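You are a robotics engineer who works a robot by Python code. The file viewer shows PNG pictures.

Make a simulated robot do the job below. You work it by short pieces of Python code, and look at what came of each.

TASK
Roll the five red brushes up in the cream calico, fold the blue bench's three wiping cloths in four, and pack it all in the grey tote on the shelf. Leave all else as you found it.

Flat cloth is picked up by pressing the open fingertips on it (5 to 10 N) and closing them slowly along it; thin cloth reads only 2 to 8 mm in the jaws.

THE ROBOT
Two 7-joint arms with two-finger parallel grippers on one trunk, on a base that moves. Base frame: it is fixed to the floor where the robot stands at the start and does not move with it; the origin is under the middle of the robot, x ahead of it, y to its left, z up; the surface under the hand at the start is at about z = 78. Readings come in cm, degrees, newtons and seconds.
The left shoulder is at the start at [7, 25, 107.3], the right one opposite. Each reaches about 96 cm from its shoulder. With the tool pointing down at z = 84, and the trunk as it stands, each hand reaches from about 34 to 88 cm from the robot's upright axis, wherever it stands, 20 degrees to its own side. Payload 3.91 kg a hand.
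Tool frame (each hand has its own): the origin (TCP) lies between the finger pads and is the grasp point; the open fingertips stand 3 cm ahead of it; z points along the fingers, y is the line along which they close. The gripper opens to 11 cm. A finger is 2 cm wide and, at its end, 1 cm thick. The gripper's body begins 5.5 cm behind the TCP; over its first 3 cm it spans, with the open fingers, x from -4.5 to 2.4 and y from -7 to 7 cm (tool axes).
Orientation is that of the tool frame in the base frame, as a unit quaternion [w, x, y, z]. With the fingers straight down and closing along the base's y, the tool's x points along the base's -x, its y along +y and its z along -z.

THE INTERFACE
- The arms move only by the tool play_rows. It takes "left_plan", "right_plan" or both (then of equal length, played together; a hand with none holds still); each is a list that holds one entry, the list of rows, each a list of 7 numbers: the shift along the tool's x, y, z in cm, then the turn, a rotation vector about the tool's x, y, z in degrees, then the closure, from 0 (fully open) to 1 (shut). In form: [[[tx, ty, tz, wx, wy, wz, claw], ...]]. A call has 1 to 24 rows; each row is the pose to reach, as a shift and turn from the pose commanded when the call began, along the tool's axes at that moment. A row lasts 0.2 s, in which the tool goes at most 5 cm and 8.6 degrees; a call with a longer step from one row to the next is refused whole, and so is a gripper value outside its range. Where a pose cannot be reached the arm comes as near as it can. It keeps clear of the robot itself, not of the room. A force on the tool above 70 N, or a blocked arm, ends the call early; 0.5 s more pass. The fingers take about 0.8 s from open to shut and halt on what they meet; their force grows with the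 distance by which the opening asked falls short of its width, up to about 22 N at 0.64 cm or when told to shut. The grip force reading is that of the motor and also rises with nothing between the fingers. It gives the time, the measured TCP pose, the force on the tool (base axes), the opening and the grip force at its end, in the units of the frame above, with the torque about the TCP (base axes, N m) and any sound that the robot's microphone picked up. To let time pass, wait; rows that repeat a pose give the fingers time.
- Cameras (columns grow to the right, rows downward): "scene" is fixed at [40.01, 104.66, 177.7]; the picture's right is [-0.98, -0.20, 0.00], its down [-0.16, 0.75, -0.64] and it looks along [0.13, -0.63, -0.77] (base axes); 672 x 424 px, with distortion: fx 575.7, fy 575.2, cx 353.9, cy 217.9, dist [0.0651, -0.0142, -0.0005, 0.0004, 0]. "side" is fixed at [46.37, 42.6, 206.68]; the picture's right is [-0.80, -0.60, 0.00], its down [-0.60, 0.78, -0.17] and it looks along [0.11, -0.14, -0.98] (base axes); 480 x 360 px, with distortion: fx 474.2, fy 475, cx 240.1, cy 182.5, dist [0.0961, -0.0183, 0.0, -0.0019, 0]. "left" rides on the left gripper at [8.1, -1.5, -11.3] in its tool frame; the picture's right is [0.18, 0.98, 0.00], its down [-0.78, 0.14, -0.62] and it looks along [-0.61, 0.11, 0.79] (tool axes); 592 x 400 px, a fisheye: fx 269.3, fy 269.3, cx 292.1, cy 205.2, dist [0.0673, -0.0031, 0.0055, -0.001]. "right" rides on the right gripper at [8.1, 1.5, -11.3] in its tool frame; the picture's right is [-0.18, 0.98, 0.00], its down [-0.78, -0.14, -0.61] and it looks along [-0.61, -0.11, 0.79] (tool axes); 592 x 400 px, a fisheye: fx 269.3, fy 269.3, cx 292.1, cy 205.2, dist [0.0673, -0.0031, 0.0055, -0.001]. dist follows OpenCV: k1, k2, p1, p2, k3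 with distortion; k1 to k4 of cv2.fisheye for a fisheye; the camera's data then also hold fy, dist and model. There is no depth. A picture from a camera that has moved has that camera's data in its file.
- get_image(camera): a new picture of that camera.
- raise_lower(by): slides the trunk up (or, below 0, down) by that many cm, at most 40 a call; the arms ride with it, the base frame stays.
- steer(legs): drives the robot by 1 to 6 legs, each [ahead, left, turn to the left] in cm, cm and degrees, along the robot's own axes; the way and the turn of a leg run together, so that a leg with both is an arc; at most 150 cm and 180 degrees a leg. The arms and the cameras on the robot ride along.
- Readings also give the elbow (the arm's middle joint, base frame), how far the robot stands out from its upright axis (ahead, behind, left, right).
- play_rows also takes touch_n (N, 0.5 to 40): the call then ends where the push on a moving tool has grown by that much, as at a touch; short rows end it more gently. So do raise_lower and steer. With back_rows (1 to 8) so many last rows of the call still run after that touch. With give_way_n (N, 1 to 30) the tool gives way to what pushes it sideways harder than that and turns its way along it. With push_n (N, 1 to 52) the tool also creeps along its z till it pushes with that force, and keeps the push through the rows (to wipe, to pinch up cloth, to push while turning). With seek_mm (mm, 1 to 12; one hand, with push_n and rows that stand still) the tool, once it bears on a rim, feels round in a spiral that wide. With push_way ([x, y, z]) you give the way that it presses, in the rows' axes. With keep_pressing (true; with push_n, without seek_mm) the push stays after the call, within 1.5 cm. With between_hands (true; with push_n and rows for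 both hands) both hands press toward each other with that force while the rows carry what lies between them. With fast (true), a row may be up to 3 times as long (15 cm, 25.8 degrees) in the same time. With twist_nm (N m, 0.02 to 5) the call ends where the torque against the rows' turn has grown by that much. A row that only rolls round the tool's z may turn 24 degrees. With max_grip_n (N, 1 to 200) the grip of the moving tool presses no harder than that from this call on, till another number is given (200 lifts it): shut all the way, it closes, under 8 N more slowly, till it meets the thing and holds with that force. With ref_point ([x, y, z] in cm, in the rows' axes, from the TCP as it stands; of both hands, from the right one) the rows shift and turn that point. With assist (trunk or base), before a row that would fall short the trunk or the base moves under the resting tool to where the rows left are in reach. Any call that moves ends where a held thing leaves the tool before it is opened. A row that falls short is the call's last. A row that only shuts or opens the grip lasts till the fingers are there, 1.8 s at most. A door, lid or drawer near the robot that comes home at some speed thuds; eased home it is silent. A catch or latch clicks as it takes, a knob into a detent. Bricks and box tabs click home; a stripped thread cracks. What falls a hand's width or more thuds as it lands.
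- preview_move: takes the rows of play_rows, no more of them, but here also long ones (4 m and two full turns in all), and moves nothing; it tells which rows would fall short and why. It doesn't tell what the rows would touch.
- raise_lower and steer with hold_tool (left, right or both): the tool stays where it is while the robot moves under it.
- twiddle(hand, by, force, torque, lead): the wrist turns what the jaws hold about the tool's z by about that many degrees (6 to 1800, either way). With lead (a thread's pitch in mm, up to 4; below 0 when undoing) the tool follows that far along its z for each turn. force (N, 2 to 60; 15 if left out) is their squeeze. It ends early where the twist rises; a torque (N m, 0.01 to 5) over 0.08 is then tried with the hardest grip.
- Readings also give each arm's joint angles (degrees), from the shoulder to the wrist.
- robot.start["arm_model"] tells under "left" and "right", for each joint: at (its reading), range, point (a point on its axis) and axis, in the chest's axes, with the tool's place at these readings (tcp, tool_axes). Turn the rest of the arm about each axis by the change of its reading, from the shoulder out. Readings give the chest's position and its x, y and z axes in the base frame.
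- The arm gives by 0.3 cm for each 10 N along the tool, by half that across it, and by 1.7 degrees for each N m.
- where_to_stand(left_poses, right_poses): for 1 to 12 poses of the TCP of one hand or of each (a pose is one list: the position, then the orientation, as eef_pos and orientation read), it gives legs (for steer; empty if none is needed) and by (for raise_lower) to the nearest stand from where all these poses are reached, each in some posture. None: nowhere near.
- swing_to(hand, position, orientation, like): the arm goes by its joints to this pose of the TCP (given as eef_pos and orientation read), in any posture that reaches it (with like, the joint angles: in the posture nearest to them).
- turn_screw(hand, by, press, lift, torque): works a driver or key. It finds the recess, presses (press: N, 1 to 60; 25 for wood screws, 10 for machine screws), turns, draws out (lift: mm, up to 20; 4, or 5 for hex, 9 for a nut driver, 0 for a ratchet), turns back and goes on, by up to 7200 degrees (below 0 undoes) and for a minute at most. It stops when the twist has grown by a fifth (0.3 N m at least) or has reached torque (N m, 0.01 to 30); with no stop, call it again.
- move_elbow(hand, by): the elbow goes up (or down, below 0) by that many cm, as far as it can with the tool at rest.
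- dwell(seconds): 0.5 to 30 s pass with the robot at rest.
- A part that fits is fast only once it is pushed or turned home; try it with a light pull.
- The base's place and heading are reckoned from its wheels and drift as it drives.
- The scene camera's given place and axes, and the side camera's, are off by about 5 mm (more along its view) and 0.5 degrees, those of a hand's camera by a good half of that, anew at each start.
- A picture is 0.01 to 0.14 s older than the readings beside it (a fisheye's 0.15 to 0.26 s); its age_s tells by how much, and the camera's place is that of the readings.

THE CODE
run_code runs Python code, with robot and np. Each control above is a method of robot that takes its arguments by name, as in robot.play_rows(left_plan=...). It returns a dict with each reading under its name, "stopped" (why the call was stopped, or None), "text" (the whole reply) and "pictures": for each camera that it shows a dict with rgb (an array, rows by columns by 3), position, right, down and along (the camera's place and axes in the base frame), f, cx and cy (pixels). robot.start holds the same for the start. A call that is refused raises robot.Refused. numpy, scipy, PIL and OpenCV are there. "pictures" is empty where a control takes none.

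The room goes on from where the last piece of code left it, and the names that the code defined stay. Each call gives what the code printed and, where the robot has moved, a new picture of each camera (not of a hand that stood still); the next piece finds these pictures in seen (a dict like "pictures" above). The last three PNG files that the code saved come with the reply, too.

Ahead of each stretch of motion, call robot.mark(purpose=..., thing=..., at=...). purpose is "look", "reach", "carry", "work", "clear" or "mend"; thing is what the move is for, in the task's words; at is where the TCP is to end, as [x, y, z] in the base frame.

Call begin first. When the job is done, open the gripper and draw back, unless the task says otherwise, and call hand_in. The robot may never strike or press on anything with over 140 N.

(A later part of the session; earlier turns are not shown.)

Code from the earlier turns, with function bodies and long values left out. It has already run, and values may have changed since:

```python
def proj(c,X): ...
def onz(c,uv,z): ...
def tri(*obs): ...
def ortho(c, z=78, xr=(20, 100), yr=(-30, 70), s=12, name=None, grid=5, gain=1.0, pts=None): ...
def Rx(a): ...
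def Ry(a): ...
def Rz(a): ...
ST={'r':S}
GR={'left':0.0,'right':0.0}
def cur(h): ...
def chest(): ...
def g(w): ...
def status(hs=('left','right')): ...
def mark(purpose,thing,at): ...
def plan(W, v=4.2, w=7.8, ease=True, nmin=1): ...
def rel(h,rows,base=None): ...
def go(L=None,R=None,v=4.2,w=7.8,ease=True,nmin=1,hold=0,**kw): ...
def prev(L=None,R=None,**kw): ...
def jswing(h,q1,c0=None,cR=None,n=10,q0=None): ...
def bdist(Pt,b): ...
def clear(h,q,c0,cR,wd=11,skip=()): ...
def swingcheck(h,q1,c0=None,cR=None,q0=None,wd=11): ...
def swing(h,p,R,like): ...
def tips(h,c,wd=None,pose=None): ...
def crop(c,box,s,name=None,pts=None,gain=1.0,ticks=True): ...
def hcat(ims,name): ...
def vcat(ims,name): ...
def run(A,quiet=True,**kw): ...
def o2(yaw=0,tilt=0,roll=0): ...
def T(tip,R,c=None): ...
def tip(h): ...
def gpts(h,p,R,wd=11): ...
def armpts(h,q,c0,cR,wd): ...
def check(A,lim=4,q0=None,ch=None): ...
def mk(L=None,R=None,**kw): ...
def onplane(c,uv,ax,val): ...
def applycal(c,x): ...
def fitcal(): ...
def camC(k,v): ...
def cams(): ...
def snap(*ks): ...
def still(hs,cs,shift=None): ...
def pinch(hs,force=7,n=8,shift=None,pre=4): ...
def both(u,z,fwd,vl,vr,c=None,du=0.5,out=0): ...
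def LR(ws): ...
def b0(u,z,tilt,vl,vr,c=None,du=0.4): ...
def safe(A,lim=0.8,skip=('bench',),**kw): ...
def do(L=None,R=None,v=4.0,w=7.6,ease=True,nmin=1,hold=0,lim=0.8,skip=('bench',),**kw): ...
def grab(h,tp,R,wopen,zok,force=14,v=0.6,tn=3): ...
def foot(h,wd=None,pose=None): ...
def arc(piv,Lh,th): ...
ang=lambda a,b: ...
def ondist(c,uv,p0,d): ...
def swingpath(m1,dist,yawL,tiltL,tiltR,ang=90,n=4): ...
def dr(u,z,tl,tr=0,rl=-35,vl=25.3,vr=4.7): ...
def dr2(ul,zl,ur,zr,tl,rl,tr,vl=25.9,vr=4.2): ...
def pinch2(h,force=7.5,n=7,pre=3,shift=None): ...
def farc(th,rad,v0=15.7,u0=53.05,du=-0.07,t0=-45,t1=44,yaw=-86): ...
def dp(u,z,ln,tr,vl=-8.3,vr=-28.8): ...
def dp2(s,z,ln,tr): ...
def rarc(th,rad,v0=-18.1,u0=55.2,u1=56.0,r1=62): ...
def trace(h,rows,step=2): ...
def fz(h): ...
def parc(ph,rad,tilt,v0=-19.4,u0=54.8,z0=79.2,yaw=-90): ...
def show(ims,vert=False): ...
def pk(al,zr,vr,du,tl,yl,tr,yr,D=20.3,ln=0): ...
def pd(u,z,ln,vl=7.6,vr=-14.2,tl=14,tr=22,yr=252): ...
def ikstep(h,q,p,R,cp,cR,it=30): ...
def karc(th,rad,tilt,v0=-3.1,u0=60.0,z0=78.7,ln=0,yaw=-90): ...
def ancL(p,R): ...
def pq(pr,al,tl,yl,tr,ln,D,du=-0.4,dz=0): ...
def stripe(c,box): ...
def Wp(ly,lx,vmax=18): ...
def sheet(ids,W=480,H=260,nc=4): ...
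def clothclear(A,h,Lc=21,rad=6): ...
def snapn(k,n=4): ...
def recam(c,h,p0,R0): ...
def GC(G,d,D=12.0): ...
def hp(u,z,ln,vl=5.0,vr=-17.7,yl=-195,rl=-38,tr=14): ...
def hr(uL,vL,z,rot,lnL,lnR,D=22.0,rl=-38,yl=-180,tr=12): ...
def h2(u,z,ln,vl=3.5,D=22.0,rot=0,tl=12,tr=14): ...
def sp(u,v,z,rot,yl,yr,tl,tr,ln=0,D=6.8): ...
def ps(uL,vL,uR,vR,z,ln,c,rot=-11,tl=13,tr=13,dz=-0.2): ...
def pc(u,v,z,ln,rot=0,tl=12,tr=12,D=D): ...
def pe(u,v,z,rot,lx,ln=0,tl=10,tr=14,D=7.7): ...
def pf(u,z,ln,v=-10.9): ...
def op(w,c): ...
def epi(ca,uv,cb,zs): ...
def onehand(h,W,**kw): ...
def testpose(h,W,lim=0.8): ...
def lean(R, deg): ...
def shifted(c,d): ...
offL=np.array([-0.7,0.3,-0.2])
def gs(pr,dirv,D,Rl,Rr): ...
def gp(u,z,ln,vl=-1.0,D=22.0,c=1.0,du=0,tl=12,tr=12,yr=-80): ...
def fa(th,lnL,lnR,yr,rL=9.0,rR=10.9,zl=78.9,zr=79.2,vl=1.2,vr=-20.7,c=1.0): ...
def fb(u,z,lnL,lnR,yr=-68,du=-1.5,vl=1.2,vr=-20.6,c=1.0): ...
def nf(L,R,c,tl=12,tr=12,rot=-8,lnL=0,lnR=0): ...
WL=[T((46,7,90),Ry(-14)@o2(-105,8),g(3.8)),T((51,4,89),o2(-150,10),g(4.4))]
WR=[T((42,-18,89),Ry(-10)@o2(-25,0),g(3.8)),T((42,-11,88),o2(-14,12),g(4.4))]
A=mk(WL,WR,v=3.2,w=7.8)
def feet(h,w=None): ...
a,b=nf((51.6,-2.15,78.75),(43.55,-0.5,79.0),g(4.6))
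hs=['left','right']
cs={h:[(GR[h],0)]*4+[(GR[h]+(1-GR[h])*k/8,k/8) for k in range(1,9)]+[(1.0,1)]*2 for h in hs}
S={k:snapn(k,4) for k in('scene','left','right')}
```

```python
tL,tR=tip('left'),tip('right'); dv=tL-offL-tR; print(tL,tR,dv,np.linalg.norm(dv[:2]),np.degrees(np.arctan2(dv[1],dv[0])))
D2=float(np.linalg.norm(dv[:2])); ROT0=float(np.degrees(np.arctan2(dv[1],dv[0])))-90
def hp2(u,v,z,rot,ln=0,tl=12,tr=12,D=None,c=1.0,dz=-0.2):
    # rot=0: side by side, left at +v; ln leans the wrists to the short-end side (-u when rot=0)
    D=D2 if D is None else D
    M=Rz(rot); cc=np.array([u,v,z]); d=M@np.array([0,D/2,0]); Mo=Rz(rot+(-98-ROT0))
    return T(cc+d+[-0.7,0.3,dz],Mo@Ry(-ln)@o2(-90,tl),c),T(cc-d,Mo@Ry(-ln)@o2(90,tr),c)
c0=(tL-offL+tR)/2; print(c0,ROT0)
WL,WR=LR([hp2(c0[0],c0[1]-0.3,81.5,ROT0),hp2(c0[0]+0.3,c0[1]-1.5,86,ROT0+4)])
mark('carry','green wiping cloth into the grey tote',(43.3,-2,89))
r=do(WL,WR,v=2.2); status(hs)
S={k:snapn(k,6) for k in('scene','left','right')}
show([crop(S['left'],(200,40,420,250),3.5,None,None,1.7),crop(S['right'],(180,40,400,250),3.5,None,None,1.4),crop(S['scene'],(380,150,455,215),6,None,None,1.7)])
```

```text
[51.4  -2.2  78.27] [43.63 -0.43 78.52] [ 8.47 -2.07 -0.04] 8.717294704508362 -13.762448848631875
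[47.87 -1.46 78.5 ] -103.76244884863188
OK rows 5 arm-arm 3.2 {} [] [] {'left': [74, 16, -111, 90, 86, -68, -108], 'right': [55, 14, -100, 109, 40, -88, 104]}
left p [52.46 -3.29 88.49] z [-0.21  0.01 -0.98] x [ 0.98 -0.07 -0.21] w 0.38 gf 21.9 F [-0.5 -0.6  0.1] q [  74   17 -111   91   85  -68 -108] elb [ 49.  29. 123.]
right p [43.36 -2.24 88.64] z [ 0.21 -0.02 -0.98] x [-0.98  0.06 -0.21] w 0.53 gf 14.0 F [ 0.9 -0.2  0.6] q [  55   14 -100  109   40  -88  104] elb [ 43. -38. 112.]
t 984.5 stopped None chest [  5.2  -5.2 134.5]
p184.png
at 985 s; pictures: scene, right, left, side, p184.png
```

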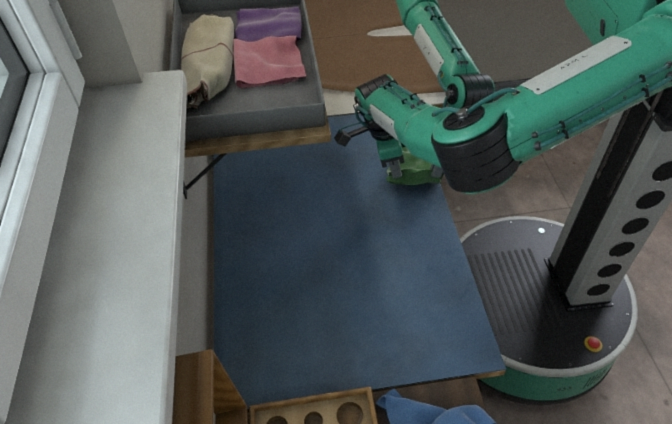

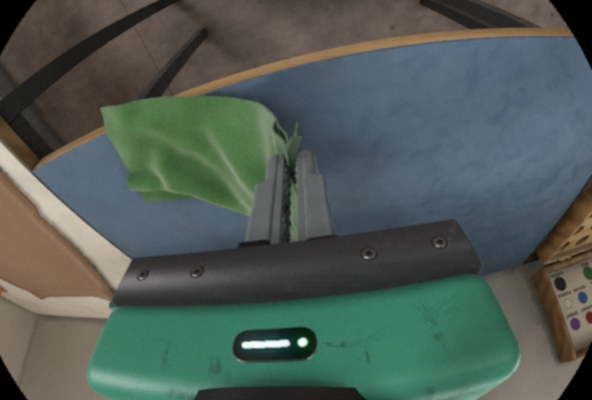

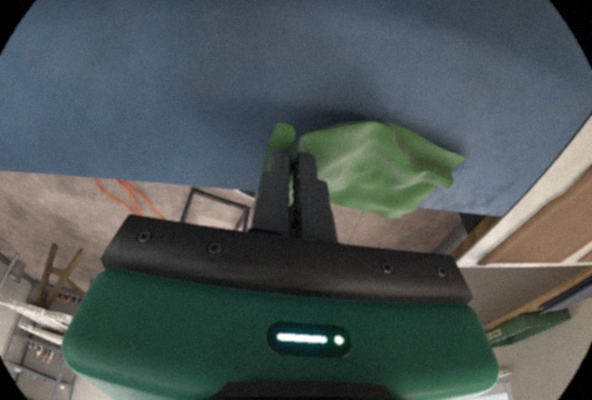

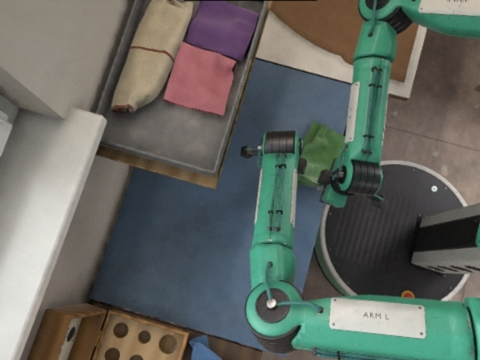

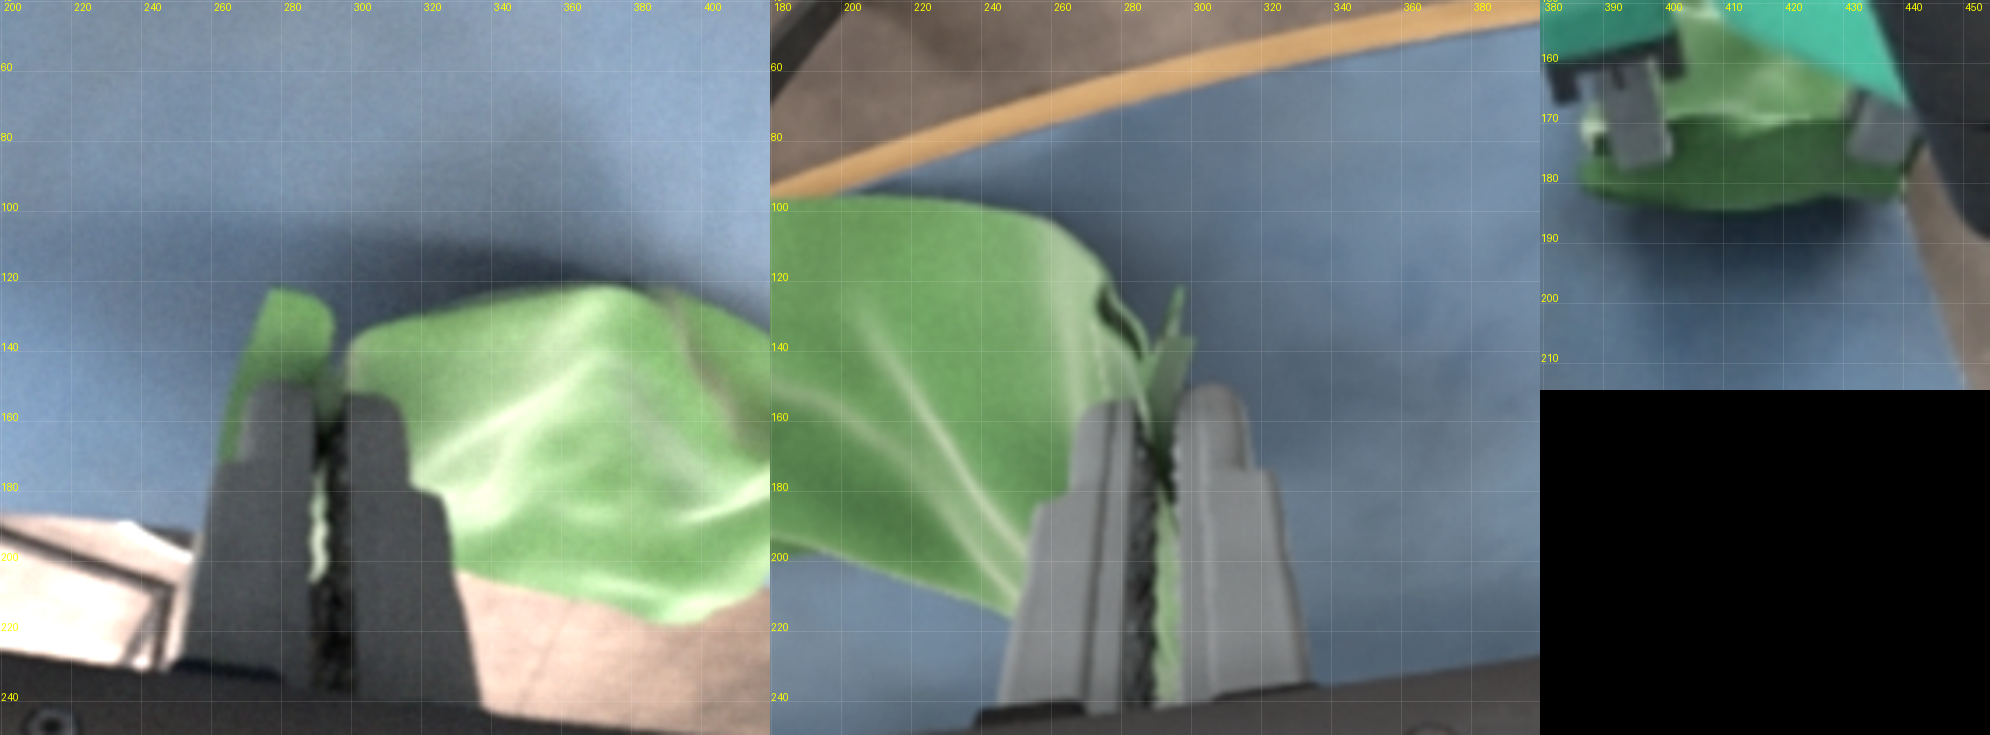

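```python
D2=8.55
for lnT in(15,28):
    ws=[hp2(48.3,-4.5,93,-96),hp2(48.8,-5,101.5,-78),hp2(51,-3,112,-45,lnT*0.2),hp2(55.5,-0.3,122.5,-14,lnT*0.6),hp2(61,0.75,129,0,lnT),hp2(67,0.75,131.5,0,lnT),hp2(72,0.75,132.3,0,lnT)]
    WL,WR=LR(ws); A=mk(WL,WR,v=3.2,w=6.5); ok=safe(A)
    trace('left',A['left'],5); trace('right',A['right'],5)
print(ROT0, np.round(A['left'][-1][1],2))
```

```text
OK rows 23 arm-arm 3.1 {('left', 'shelf'): (1.0, 3, 26), ('left', 'toteF'): (2.0, 4, 26)} [] [] {'left': [110, 33, -91, 90, 99, -82, -27], 'right': [98, 15, -74, 79, 88, -91, -34]}
0 tip [51.8 -3.8 87.2] elb [ 49.3  29.1 123.9] wr [ 56.4  -3.9 108.7] [  75   17 -110   92   86  -69 -107] 0.0
5 tip [ 52.3  -3.7 102.1] elb [ 49.4  33.4 131.7] wr [ 56.6  -2.1 123.6] [  86   23 -102  104   95  -76  -81] 0.0
10 tip [ 53.4   0.4 112. ] elb [ 46.   40.4 136.9] wr [ 55.3   4.7 133.5] [ 94  35 -97 113  99 -75 -52] 0.0
15 tip [ 56.    4.2 122.6] elb [ 42.1  44.6 142.6] wr [ 53.1   9.2 143.9] [105  42 -93 118  99 -77 -22] 0.0
20 tip [ 66.8   5.3 131.4] elb [ 43.3  41.5 146.5] wr [ 60.8   9.3 152.2] [111  36 -91  99  99 -81 -21] 0.0
22 tip [ 71.3   5.3 132.1] elb [ 44.7  39.4 146.4] wr [ 65.3   9.3 152.9] [110  33 -91  90  99 -82 -27] 0.0
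0 tip [44.  -2.7 87.4] elb [ 44.1 -39.  112.4] wr [ 39.4  -2.4 108.9] [ 56  15 -99 111  41 -89 103] 0.0
5 tip [ 44.7  -5.9 102.3] elb [ 47.4 -43.7 121.9] wr [ 40.4  -7.4 123.8] [ 71  22 -91 127  59 -93  83] 0.0
10 tip [ 48.1  -6.  112.2] elb [ 48.7 -45.4 129.9] wr [ 44.3  -8.9 133.7] [ 83  25 -84 125  75 -90  47] 0.0
15 tip [ 54.7  -4.4 122.8] elb [ 49.2 -44.7 136.3] wr [ 50.7  -8.5 144.1] [ 92  23 -77 113  86 -91   6] 0.0
20 tip [ 67.5  -3.5 131.6] elb [ 49.9 -41.3 140.3] wr [ 62.4  -8.6 152.4] [ 98  18 -74  88  89 -92 -27] 0.0
22 tip [ 72.   -3.5 132.3] elb [ 50.3 -39.4 140.8] wr [ 66.9  -8.6 153.1] [ 98  15 -74  79  88 -91 -34] 0.0
OK rows 23 arm-arm 3.1 {('left', 'shelf'): (1.0, 3, 26), ('left', 'toteF'): (2.0, 4, 26)} [] [] {'left': [110, 36, -92, 100, 86, -76, -21], 'right': [99, 20, -77, 90, 79, -83, -28]}
0 tip [51.8 -3.8 87.2] elb [ 49.3  29.1 123.9] wr [ 56.4  -3.9 108.7] [  75   17 -110   92   86  -69 -107] 0.0
5 tip [ 52.3  -3.7 102.2] elb [ 49.4  33.5 131.7] wr [ 56.6  -2.  123.7] [  86   23 -102  104   95  -75  -81] 0.0
10 tip [ 53.4   0.4 112.1] elb [ 45.6  41.2 136.8] wr [ 54.5   5.4 133.5] [ 94  36 -96 115  97 -73 -51] 0.0
15 tip [ 55.8   4.2 122.3] elb [ 41.4  45.5 142.1] wr [ 50.3   9.6 142.9] [104  44 -93 123  91 -74 -19] 0.0
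20 tip [ 66.8   5.3 131.4] elb [ 42.3  42.9 146.1] wr [ 56.3   8.9 150.4] [111  39 -91 109  85 -77 -15] 0.0
22 tip [ 71.3   5.3 132.1] elb [ 43.6  41.3 146. ] wr [ 60.8   8.9 151.1] [110  36 -92 100  86 -76 -21] 0.0
0 tip [44.  -2.7 87.4] elb [ 44.1 -39.  112.4] wr [ 39.4  -2.4 108.9] [ 56  15 -99 111  41 -89 103] 0.0
5 tip [ 44.7  -5.9 102.4] elb [ 47.5 -43.7 122. ] wr [ 40.4  -7.3 123.9] [ 71  22 -91 127  59 -93  83] 0.0
10 tip [ 48.1  -6.  112.3] elb [ 49.  -44.7 130.4] wr [ 43.5  -8.2 133.7] [ 83  23 -85 126  73 -92  49] 0.0
15 tip [ 54.5  -4.4 122.5] elb [ 49.2 -44.6 137.2] wr [ 47.7  -8.1 143.1] [ 94  23 -80 118  80 -91  10] 0.0
20 tip [ 67.5  -3.5 131.6] elb [ 49.1 -43.7 140.6] wr [ 57.9  -9.1 150.6] [ 99  22 -77  99  78 -85 -22] 0.0
22 tip [ 72.   -3.5 132.3] elb [ 49.6 -42.2 140.7] wr [ 62.4  -9.1 151.3] [ 99  20 -77  90  79 -83 -28] 0.0
-103.76244884863188 [[-0.    0.88  0.48]
 [ 0.98  0.09 -0.16]
 [-0.18  0.47 -0.86]]
at 985 s; pictures: none, as the robot has not moved
```

```python
def hq(u,v,z,rot=0,ln=0,tl=12,tr=12,D=None,c=1.0,dz=-0.2,yo=0,du=0):
    D=D2 if D is None else D
    M=Rz(rot); cc=np.array([u,v,z]); d=M@np.array([0,D/2,0]); Mo=Rz(rot+yo)
    return T(cc+d+[-0.7+du,0.3,dz],Mo@Ry(-ln)@o2(-90,tl),c),T(cc-d,Mo@Ry(-ln)@o2(90,tr),c)
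ws=[hq(47,-4.5,92.5,-94,yo=5),hq(46.8,-5,101.5,-74,yo=3),hq(49.5,-3,112,-43,4,yo=1),hq(55,-0.3,122.5,-14,11),hq(60.5,0.75,128.5,0,18),hq(64,0.75,130.5,0,20)]
WL,WR=LR(ws)
mark('carry','green wiping cloth into the grey tote',(63,-4,133.3))
r=do(WL,WR,v=3.0,w=6.5,max_grip_n=200); robot.dwell(seconds=0.6); status(hs)
S={k:snapn(k,6) for k in('scene','side','left','right')}
show([crop(S['left'],(190,0,410,220),3.3,None,None,1.5),crop(S['right'],(180,0,400,220),3.3,None,None,1.3),crop(S['scene'],(290,10,400,150),5.2,None,None,1.6)])
```

```text
OK rows 20 arm-arm 3.0 {('left', 'shelf'): (2.7, 3, 26)} [] [] {'left': [110, 40, -90, 110, 94, -79, -21], 'right': [98, 21, -75, 100, 83, -90, -13]}
left p [ 62.38   5.87 132.96] z [ 0.34 -0.2  -0.92] x [ 0.07  0.98 -0.19] w 0.34 gf 22.1 F [-0.4 -0.7 -0.4] q [111  40 -91 110  94 -78 -20] elb [ 42.  44. 146.]
right p [ 63.04  -4.19 133.12] z [ 0.33  0.2  -0.92] x [ 0.07 -0.98 -0.19] w 0.46 gf 22.0 F [-0.4 -0.2  1.2] q [ 98  21 -75 101  83 -91 -13] elb [ 49. -43. 140.]
t 989.5 stopped None chest [  5.3  -5.2 134.5]
p185.png
at 991 s; pictures: scene, right, left, side
```

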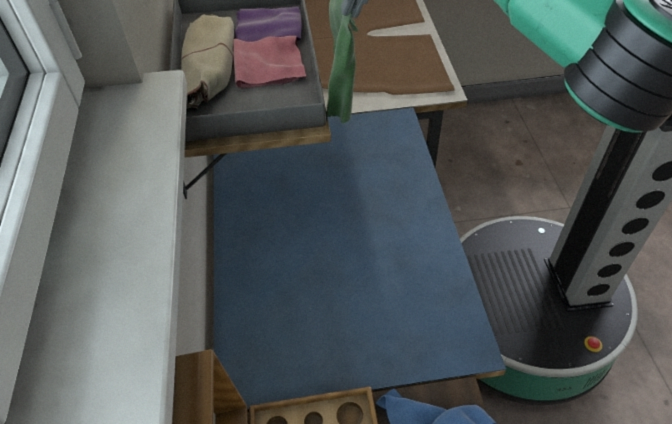

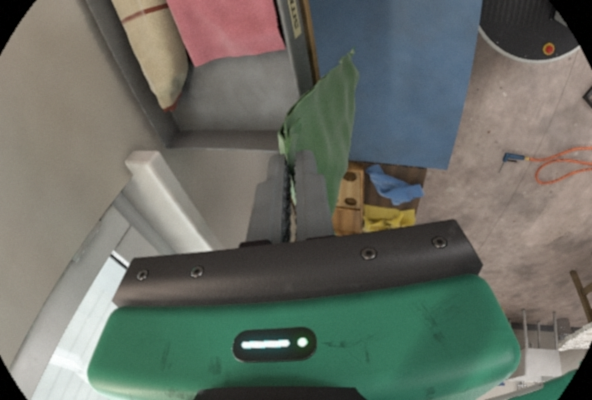

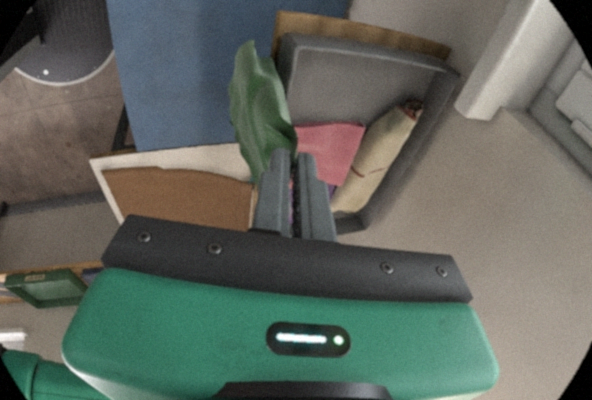

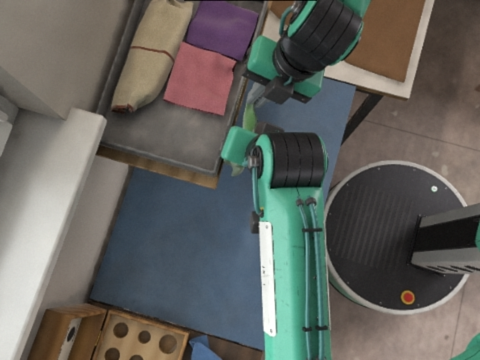

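```python
S={k:snapn(k,10) for k in('scene','side','left','right')}
show([crop(S['left'],(210,20,330,200),4.6,None,None,1.5),crop(S['right'],(260,30,380,210),4.6,None,None,1.3),crop(S['scene'],(310,0,375,130),6.4,None,None,1.8)])
print(tip('left'),tip('right'))
print('left bottom',tri((S['scene'],(344,121)),(shifted(S['left'],-offL),(249,41))))
for uv in[(353,50),(357,74)]:
    for z in(114,112,110,108):
        P=onz(S['right'],uv,z); print(uv,P.round(1),'scene',proj(S['scene'],P).round(),'left',proj(S['left'],P+offL).round())
```

```text
p186.png
[ 63.39   5.26 130.2 ] [ 64.04  -3.59 130.36]
left bottom (array([ 64.8 ,   6.48, 110.7 ]), [0.19, 0.19])
(353, 50) [ 62.5  -5.  114. ] scene [347.  65.] left [227. 139.]
(353, 50) [ 62.8  -4.3 112. ] scene [346.  77.] left [228. 126.]
(353, 50) [ 63.1  -3.6 110. ] scene [345.  88.] left [228. 113.]
(353, 50) [ 63.4  -2.9 108. ] scene [344.  99.] left [228. 101.]
(357, 74) [ 62.2  -2.3 114. ] scene [351.  74.] left [225. 121.]
(357, 74) [ 62.5  -1.4 112. ] scene [350.  86.] left [226. 107.]
(357, 74) [ 62.8  -0.5 110. ] scene [349.  98.] left [226.  93.]
(357, 74) [ 63.1   0.3 108. ] scene [348. 110.] left [227.  80.]
at 991 s; pictures: p186.png
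```

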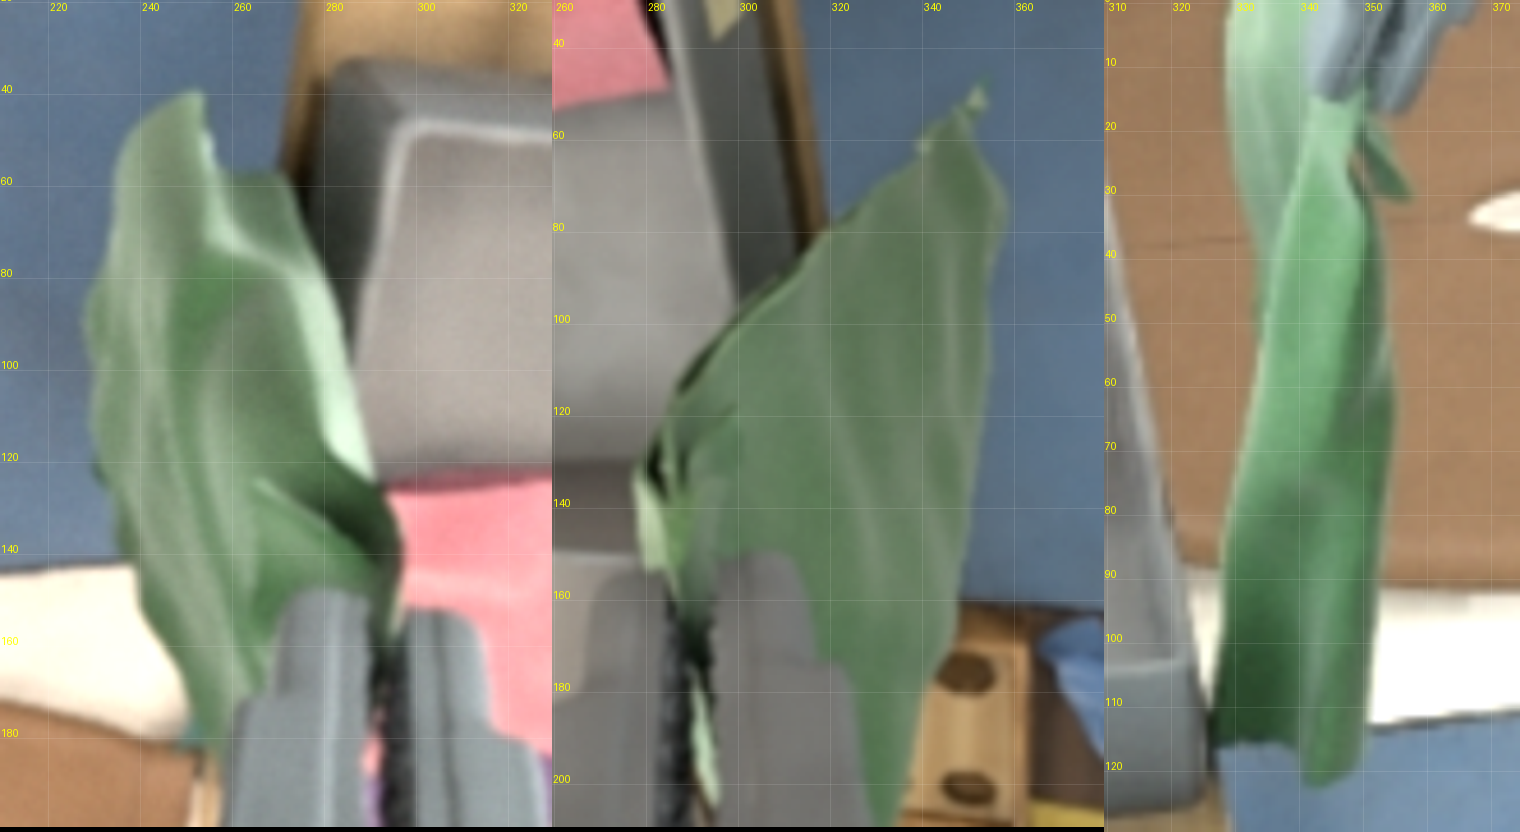

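```python
ws=[hq(70,0.75,127.5,0,18),hq(74.5,0.75,123,0,15),hq(78.5,0.75,120.8,0,12),hq(82,0.75,120,0,12),hq(84.5,0.75,119.5,0,14)]
WL,WR=LR(ws)
mark('carry','green wiping cloth into the grey tote',(83.8,-4.1,122.3))
r=do(WL,WR,v=[2.2,2.0,1.6,1.3,1.1],w=5); robot.dwell(seconds=0.5); status(hs)
S={k:snapn(k,6) for k in('scene','side','left','right')}
show([crop(S['scene'],(180,0,340,160),5.2,None,None,1.7),crop(S['left'],(60,0,380,240),3.0,None,None,1.5)])
show([crop(S['right'],(220,0,560,240),2.8,None,None,1.3),crop(S['side'],(100,40,260,200),4.5,None,None,1.5)])
```

```text
OK rows 16 arm-arm 4.1 {('left', 'toteL'): (2.7, 15, 20)} [] [] {'left': [97, 22, -94, 64, 96, -73, -50], 'right': [90, 5, -79, 51, 82, -80, -47]}
left p [ 83.06   5.78 122.06] z [ 0.24 -0.21 -0.95] x [ 0.05  0.98 -0.21] w 0.34 gf 22.3 F [-0.5 -0.2  0.3] q [ 97  23 -93  65  96 -73 -49] elb [ 49.  33. 139.]
right p [ 83.77  -4.13 122.34] z [ 0.24  0.21 -0.95] x [ 0.05 -0.98 -0.2 ] w 0.46 gf 22.3 F [-0.6 -0.4  1.1] q [ 90   6 -78  53  81 -81 -46] elb [ 52. -33. 135.]
t 995.0 stopped None chest [  5.4  -5.2 134.4]
p187.png
p188.png
at 996 s; pictures: scene, right, left, side, p187.png, p188.png
```

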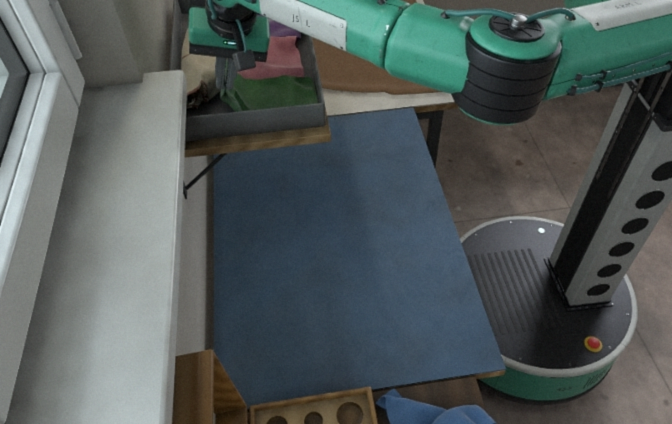

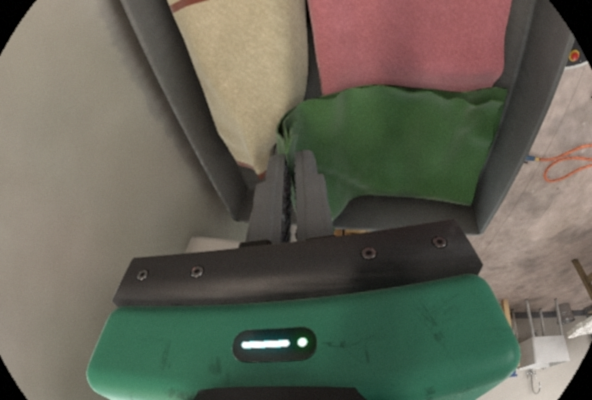

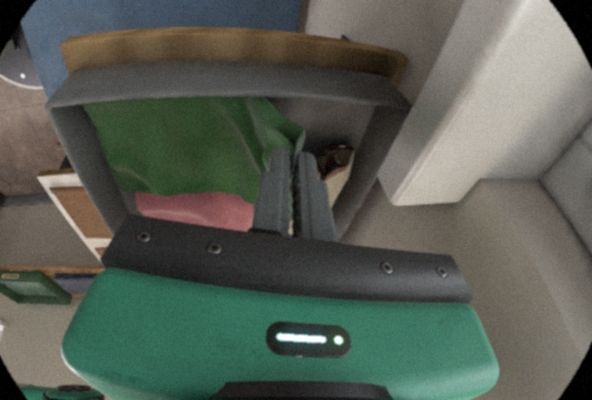

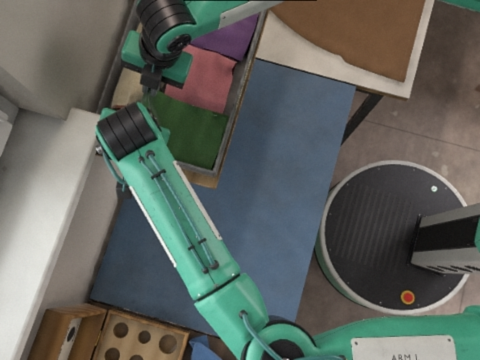

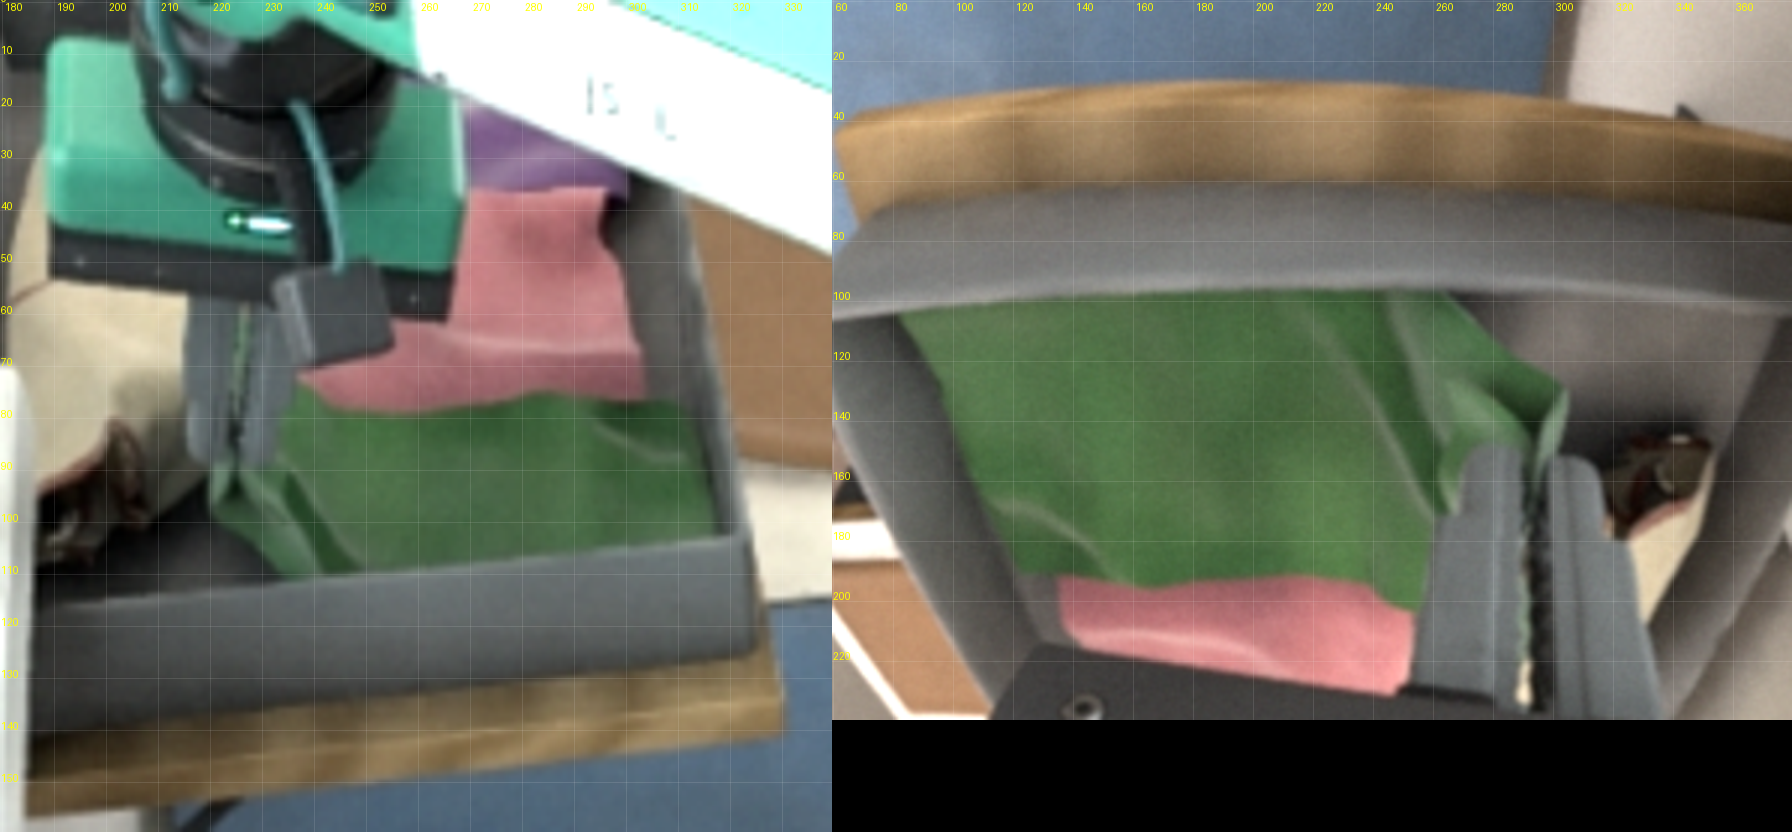

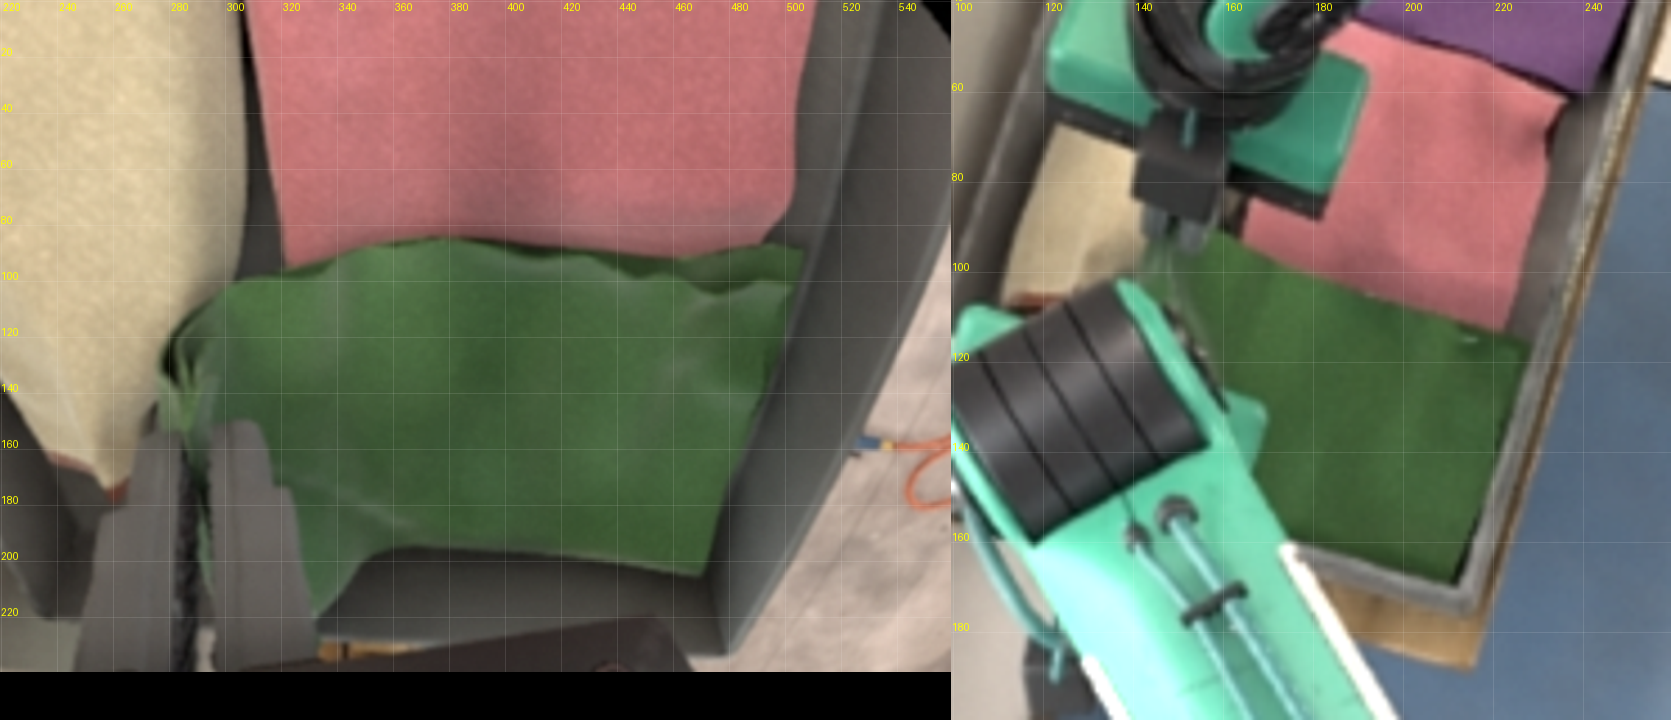

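```python
show([ortho(S['right'],112.3,(66,90),(-10,10),36,None,2,1.4),ortho(S['side'],112.3,(66,90),(-10,10),36,None,2,1.6)])
ws=[hq(83.6,0.75,117.8,0,20),hq(81.2,0.75,116.7,0,20),hq(78.3,0.75,116.2,0,10),hq(75.8,0.75,116.0,0,-8)]
WL,WR=LR(ws)
mark('work','fold the green wiping cloth in four in the tote',(76.2,-4.1,118.9))
r=do(WL,WR,v=1.3,w=5,lim=0.3); status(hs)
S={k:snapn(k,6) for k in('scene','side','left','right')}
show([crop(S['scene'],(200,20,340,140),5.5,None,None,1.8),crop(S['left'],(200,60,420,240),3.6,None,None,1.6)])
show([crop(S['right'],(160,40,440,240),3.6,None,None,1.4)])
```

```text
p189.png
OK rows 11 arm-arm 4.1 {('left', 'toteL'): (1.4, 10, 20)} [] [] {'left': [94, 23, -94, 66, 109, -87, -47], 'right': [87, 6, -77, 54, 94, -95, -42]}
left p [ 75.48   5.95 118.78] z [-0.14 -0.21 -0.97] x [-0.03  0.98 -0.21] w 0.34 gf 22.2 F [-0.2 -0.2  0.4] q [ 95  24 -94  67 109 -87 -46] elb [ 49.  34. 138.]
right p [ 76.23  -4.15 118.96] z [-0.14  0.21 -0.97] x [-0.03 -0.98 -0.21] w 0.44 gf 21.9 F [ 0.1 -0.3  0.7] q [ 87   7 -77  55  94 -95 -41] elb [ 51. -33. 133.]
t 998.2 stopped None chest [  5.4  -5.1 134.5]
p190.png
p191.png
at 998 s; pictures: scene, right, left, side, p189.png, p190.png, p191.png
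```

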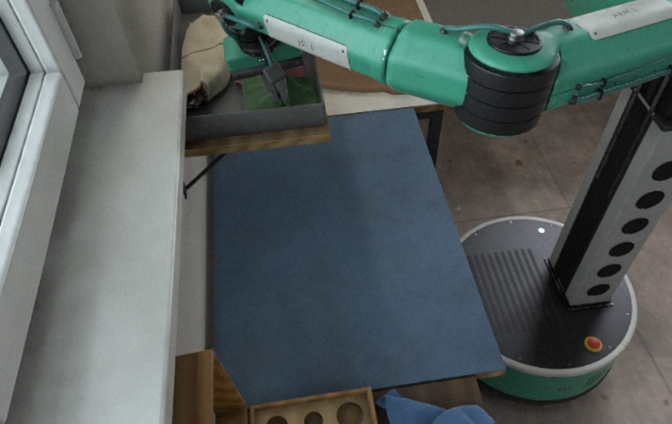

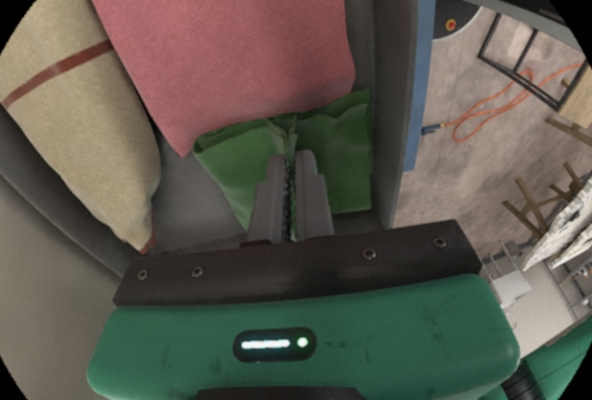

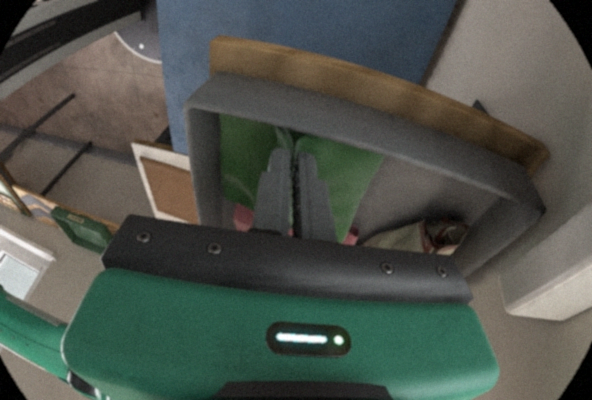

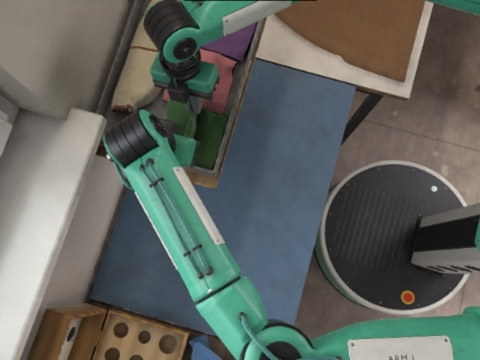

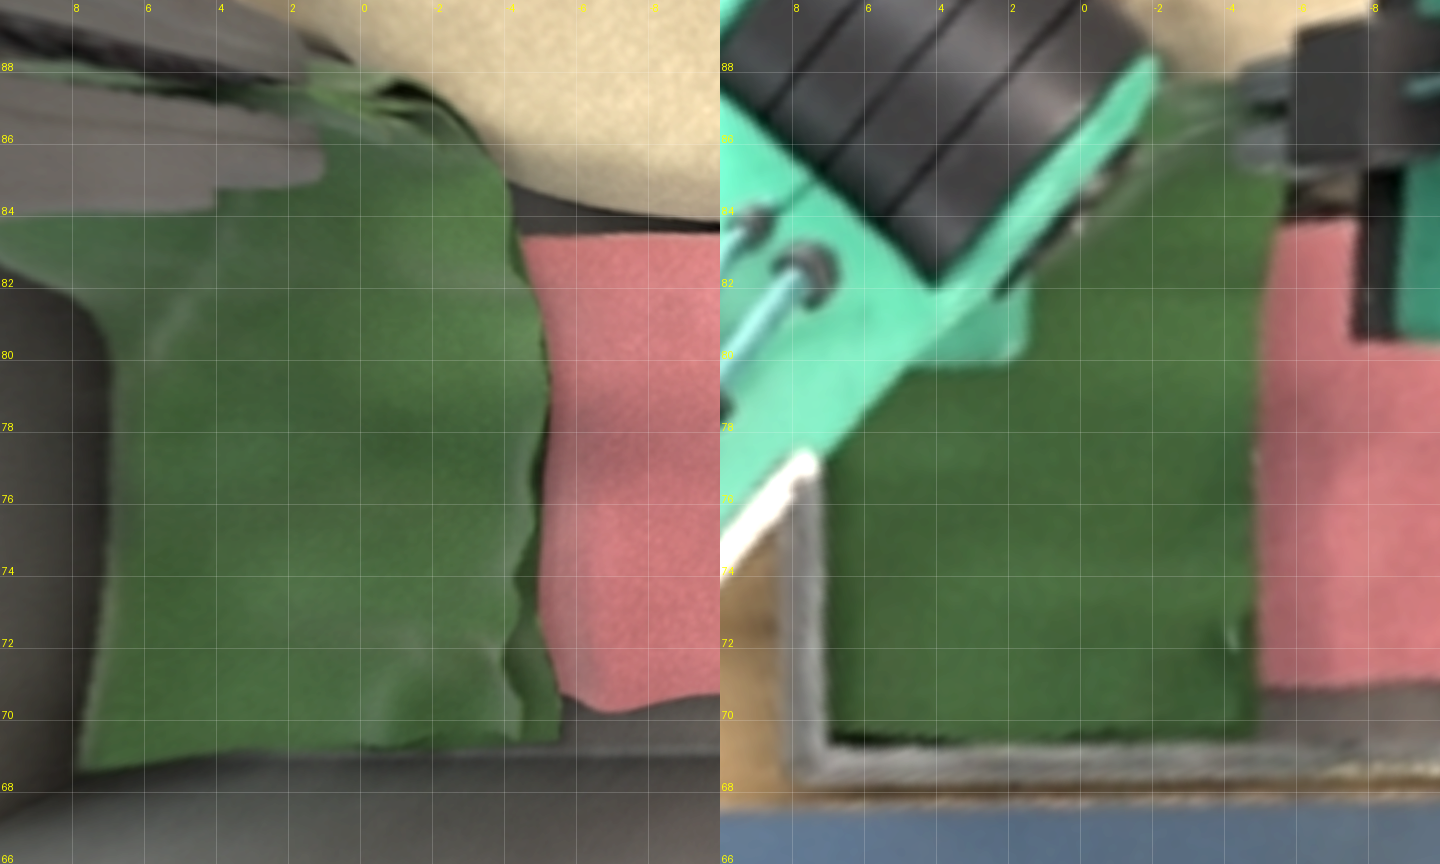

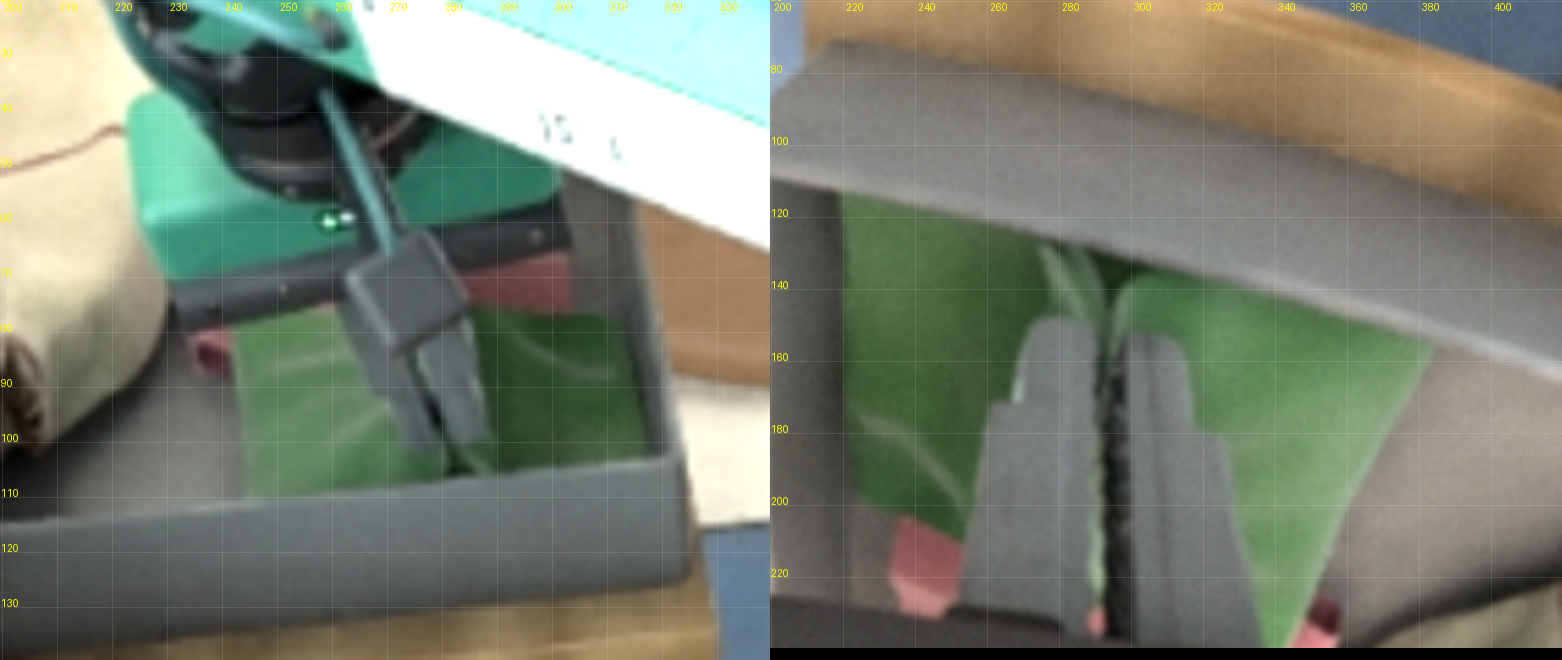

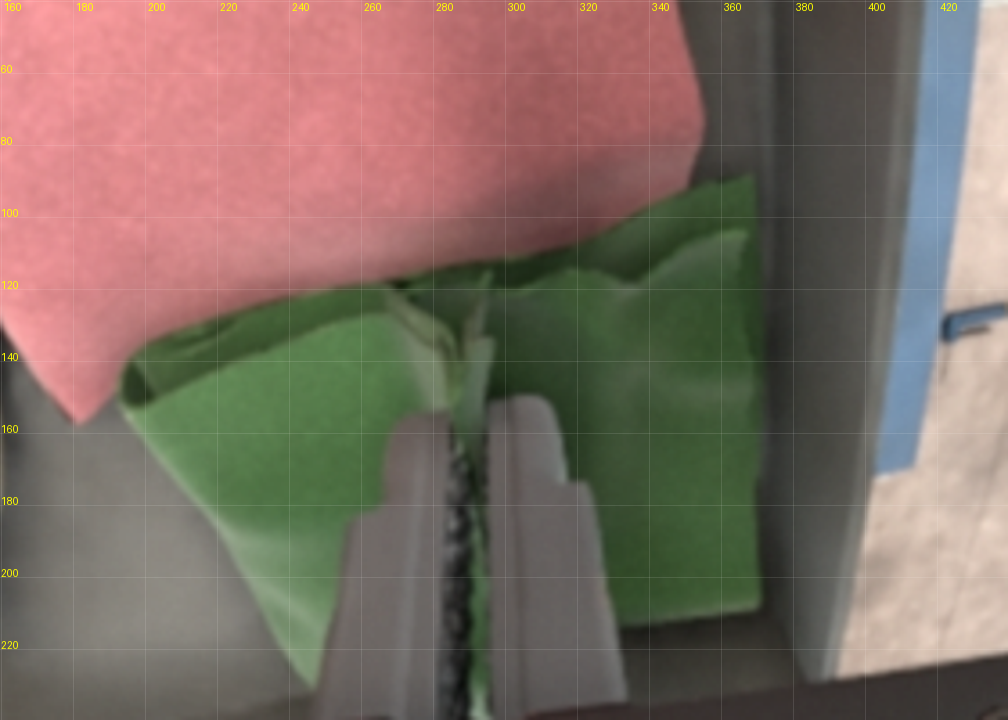

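```python
print('crease right end',tri((S['right'],(193,150)),(S['scene'],(241,78))), onz(S['right'],(193,150),113.8))
print('crease left',onz(S['scene'],(244,108),113),onz(S['left'],(383,156),112.8)-offL)
print('lower end',onz(S['right'],(368,89),112.1),onz(S['right'],(370,208),112.1))
print(tip('left'),tip('right'))
ws=[hq(74.4,0.75,115.5,0,-22),hq(74.6,0.75,114.4,0,-22),hq(74.9,0.75,113.4,0,-14)]
WL,WR=LR(ws); A=mk(WL,WR,v=0.9,w=5); safe(A,0.3)
```

```text
crease right end (array([ 81.99,  -4.87, 113.29]), [0.03, 0.03]) [ 81.76  -5.2  113.8 ]
crease left [ 81.69   3.37 113.  ] [ 81.56   5.59 113.  ]
lower end [ 69.39  -5.5  112.1 ] [ 68.82   7.92 112.1 ]
[ 75.06   5.32 115.88] [ 75.82  -3.52 116.06]
OK rows 7 arm-arm 4.2 {('left', 'shelf'): (1.0, 6, 24), ('left', 'toteL'): (1.0, 6, 25), ('right', 'shelf'): (1.2, 6, 20)} [] [] {'left': [92, 22, -95, 62, 112, -90, -48], 'right': [85, 5, -78, 49, 97, -97, -43]}
at 998 s; pictures: none, as the robot has not moved
```

```python
ws=[hq(74.4,0.75,115.7,0,-22,dz=-0.4),hq(74.6,0.75,114.7,0,-22,dz=-0.7),hq(74.9,0.75,113.8,0,-14,dz=-0.9)]
WL,WR=LR(ws)
mark('work','fold the green wiping cloth in four in the tote',(75.6,-4.1,116.6))
r=do(WL,WR,v=0.9,w=5,lim=0.2,touch_n=3); status(hs); print(tip('left'),tip('right'))
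S={k:snapn(k,6) for k in('scene','left','right')}
show([crop(S['right'],(160,40,440,240),3.4,None,None,1.5),crop(S['left'],(200,80,420,240),3.8,None,None,1.7)])
```

```text
OK rows 7 arm-arm 4.2 {('left', 'shelf'): (0.7, 6, 24), ('left', 'toteL'): (0.7, 6, 25), ('right', 'shelf'): (1.6, 6, 20)} [] [] {'left': [92, 22, -95, 62, 112, -90, -49], 'right': [85, 5, -78, 49, 97, -97, -43]}
left p [ 74.93   5.99 115.72] z [-0.24 -0.2  -0.95] x [-0.04  0.98 -0.2 ] w 0.34 gf 22.0 F [-0.1 -0.3  0.2] q [ 92  22 -94  63 111 -90 -48] elb [ 50.  33. 136.]
right p [ 75.54  -4.23 116.67] z [-0.24  0.21 -0.95] x [-0.05 -0.98 -0.2 ] w 0.42 gf 22.4 F [ 0.  -0.5  0.7] q [ 84   5 -76  51  95 -98 -42] elb [ 51. -32. 131.]
t 1001.2 stopped None chest [  5.4  -5.2 134.8]
[ 74.2    5.38 112.87] [ 74.83  -3.61 113.82]
p192.png
at 1001 s; pictures: scene, right, left, side, p192.png
```

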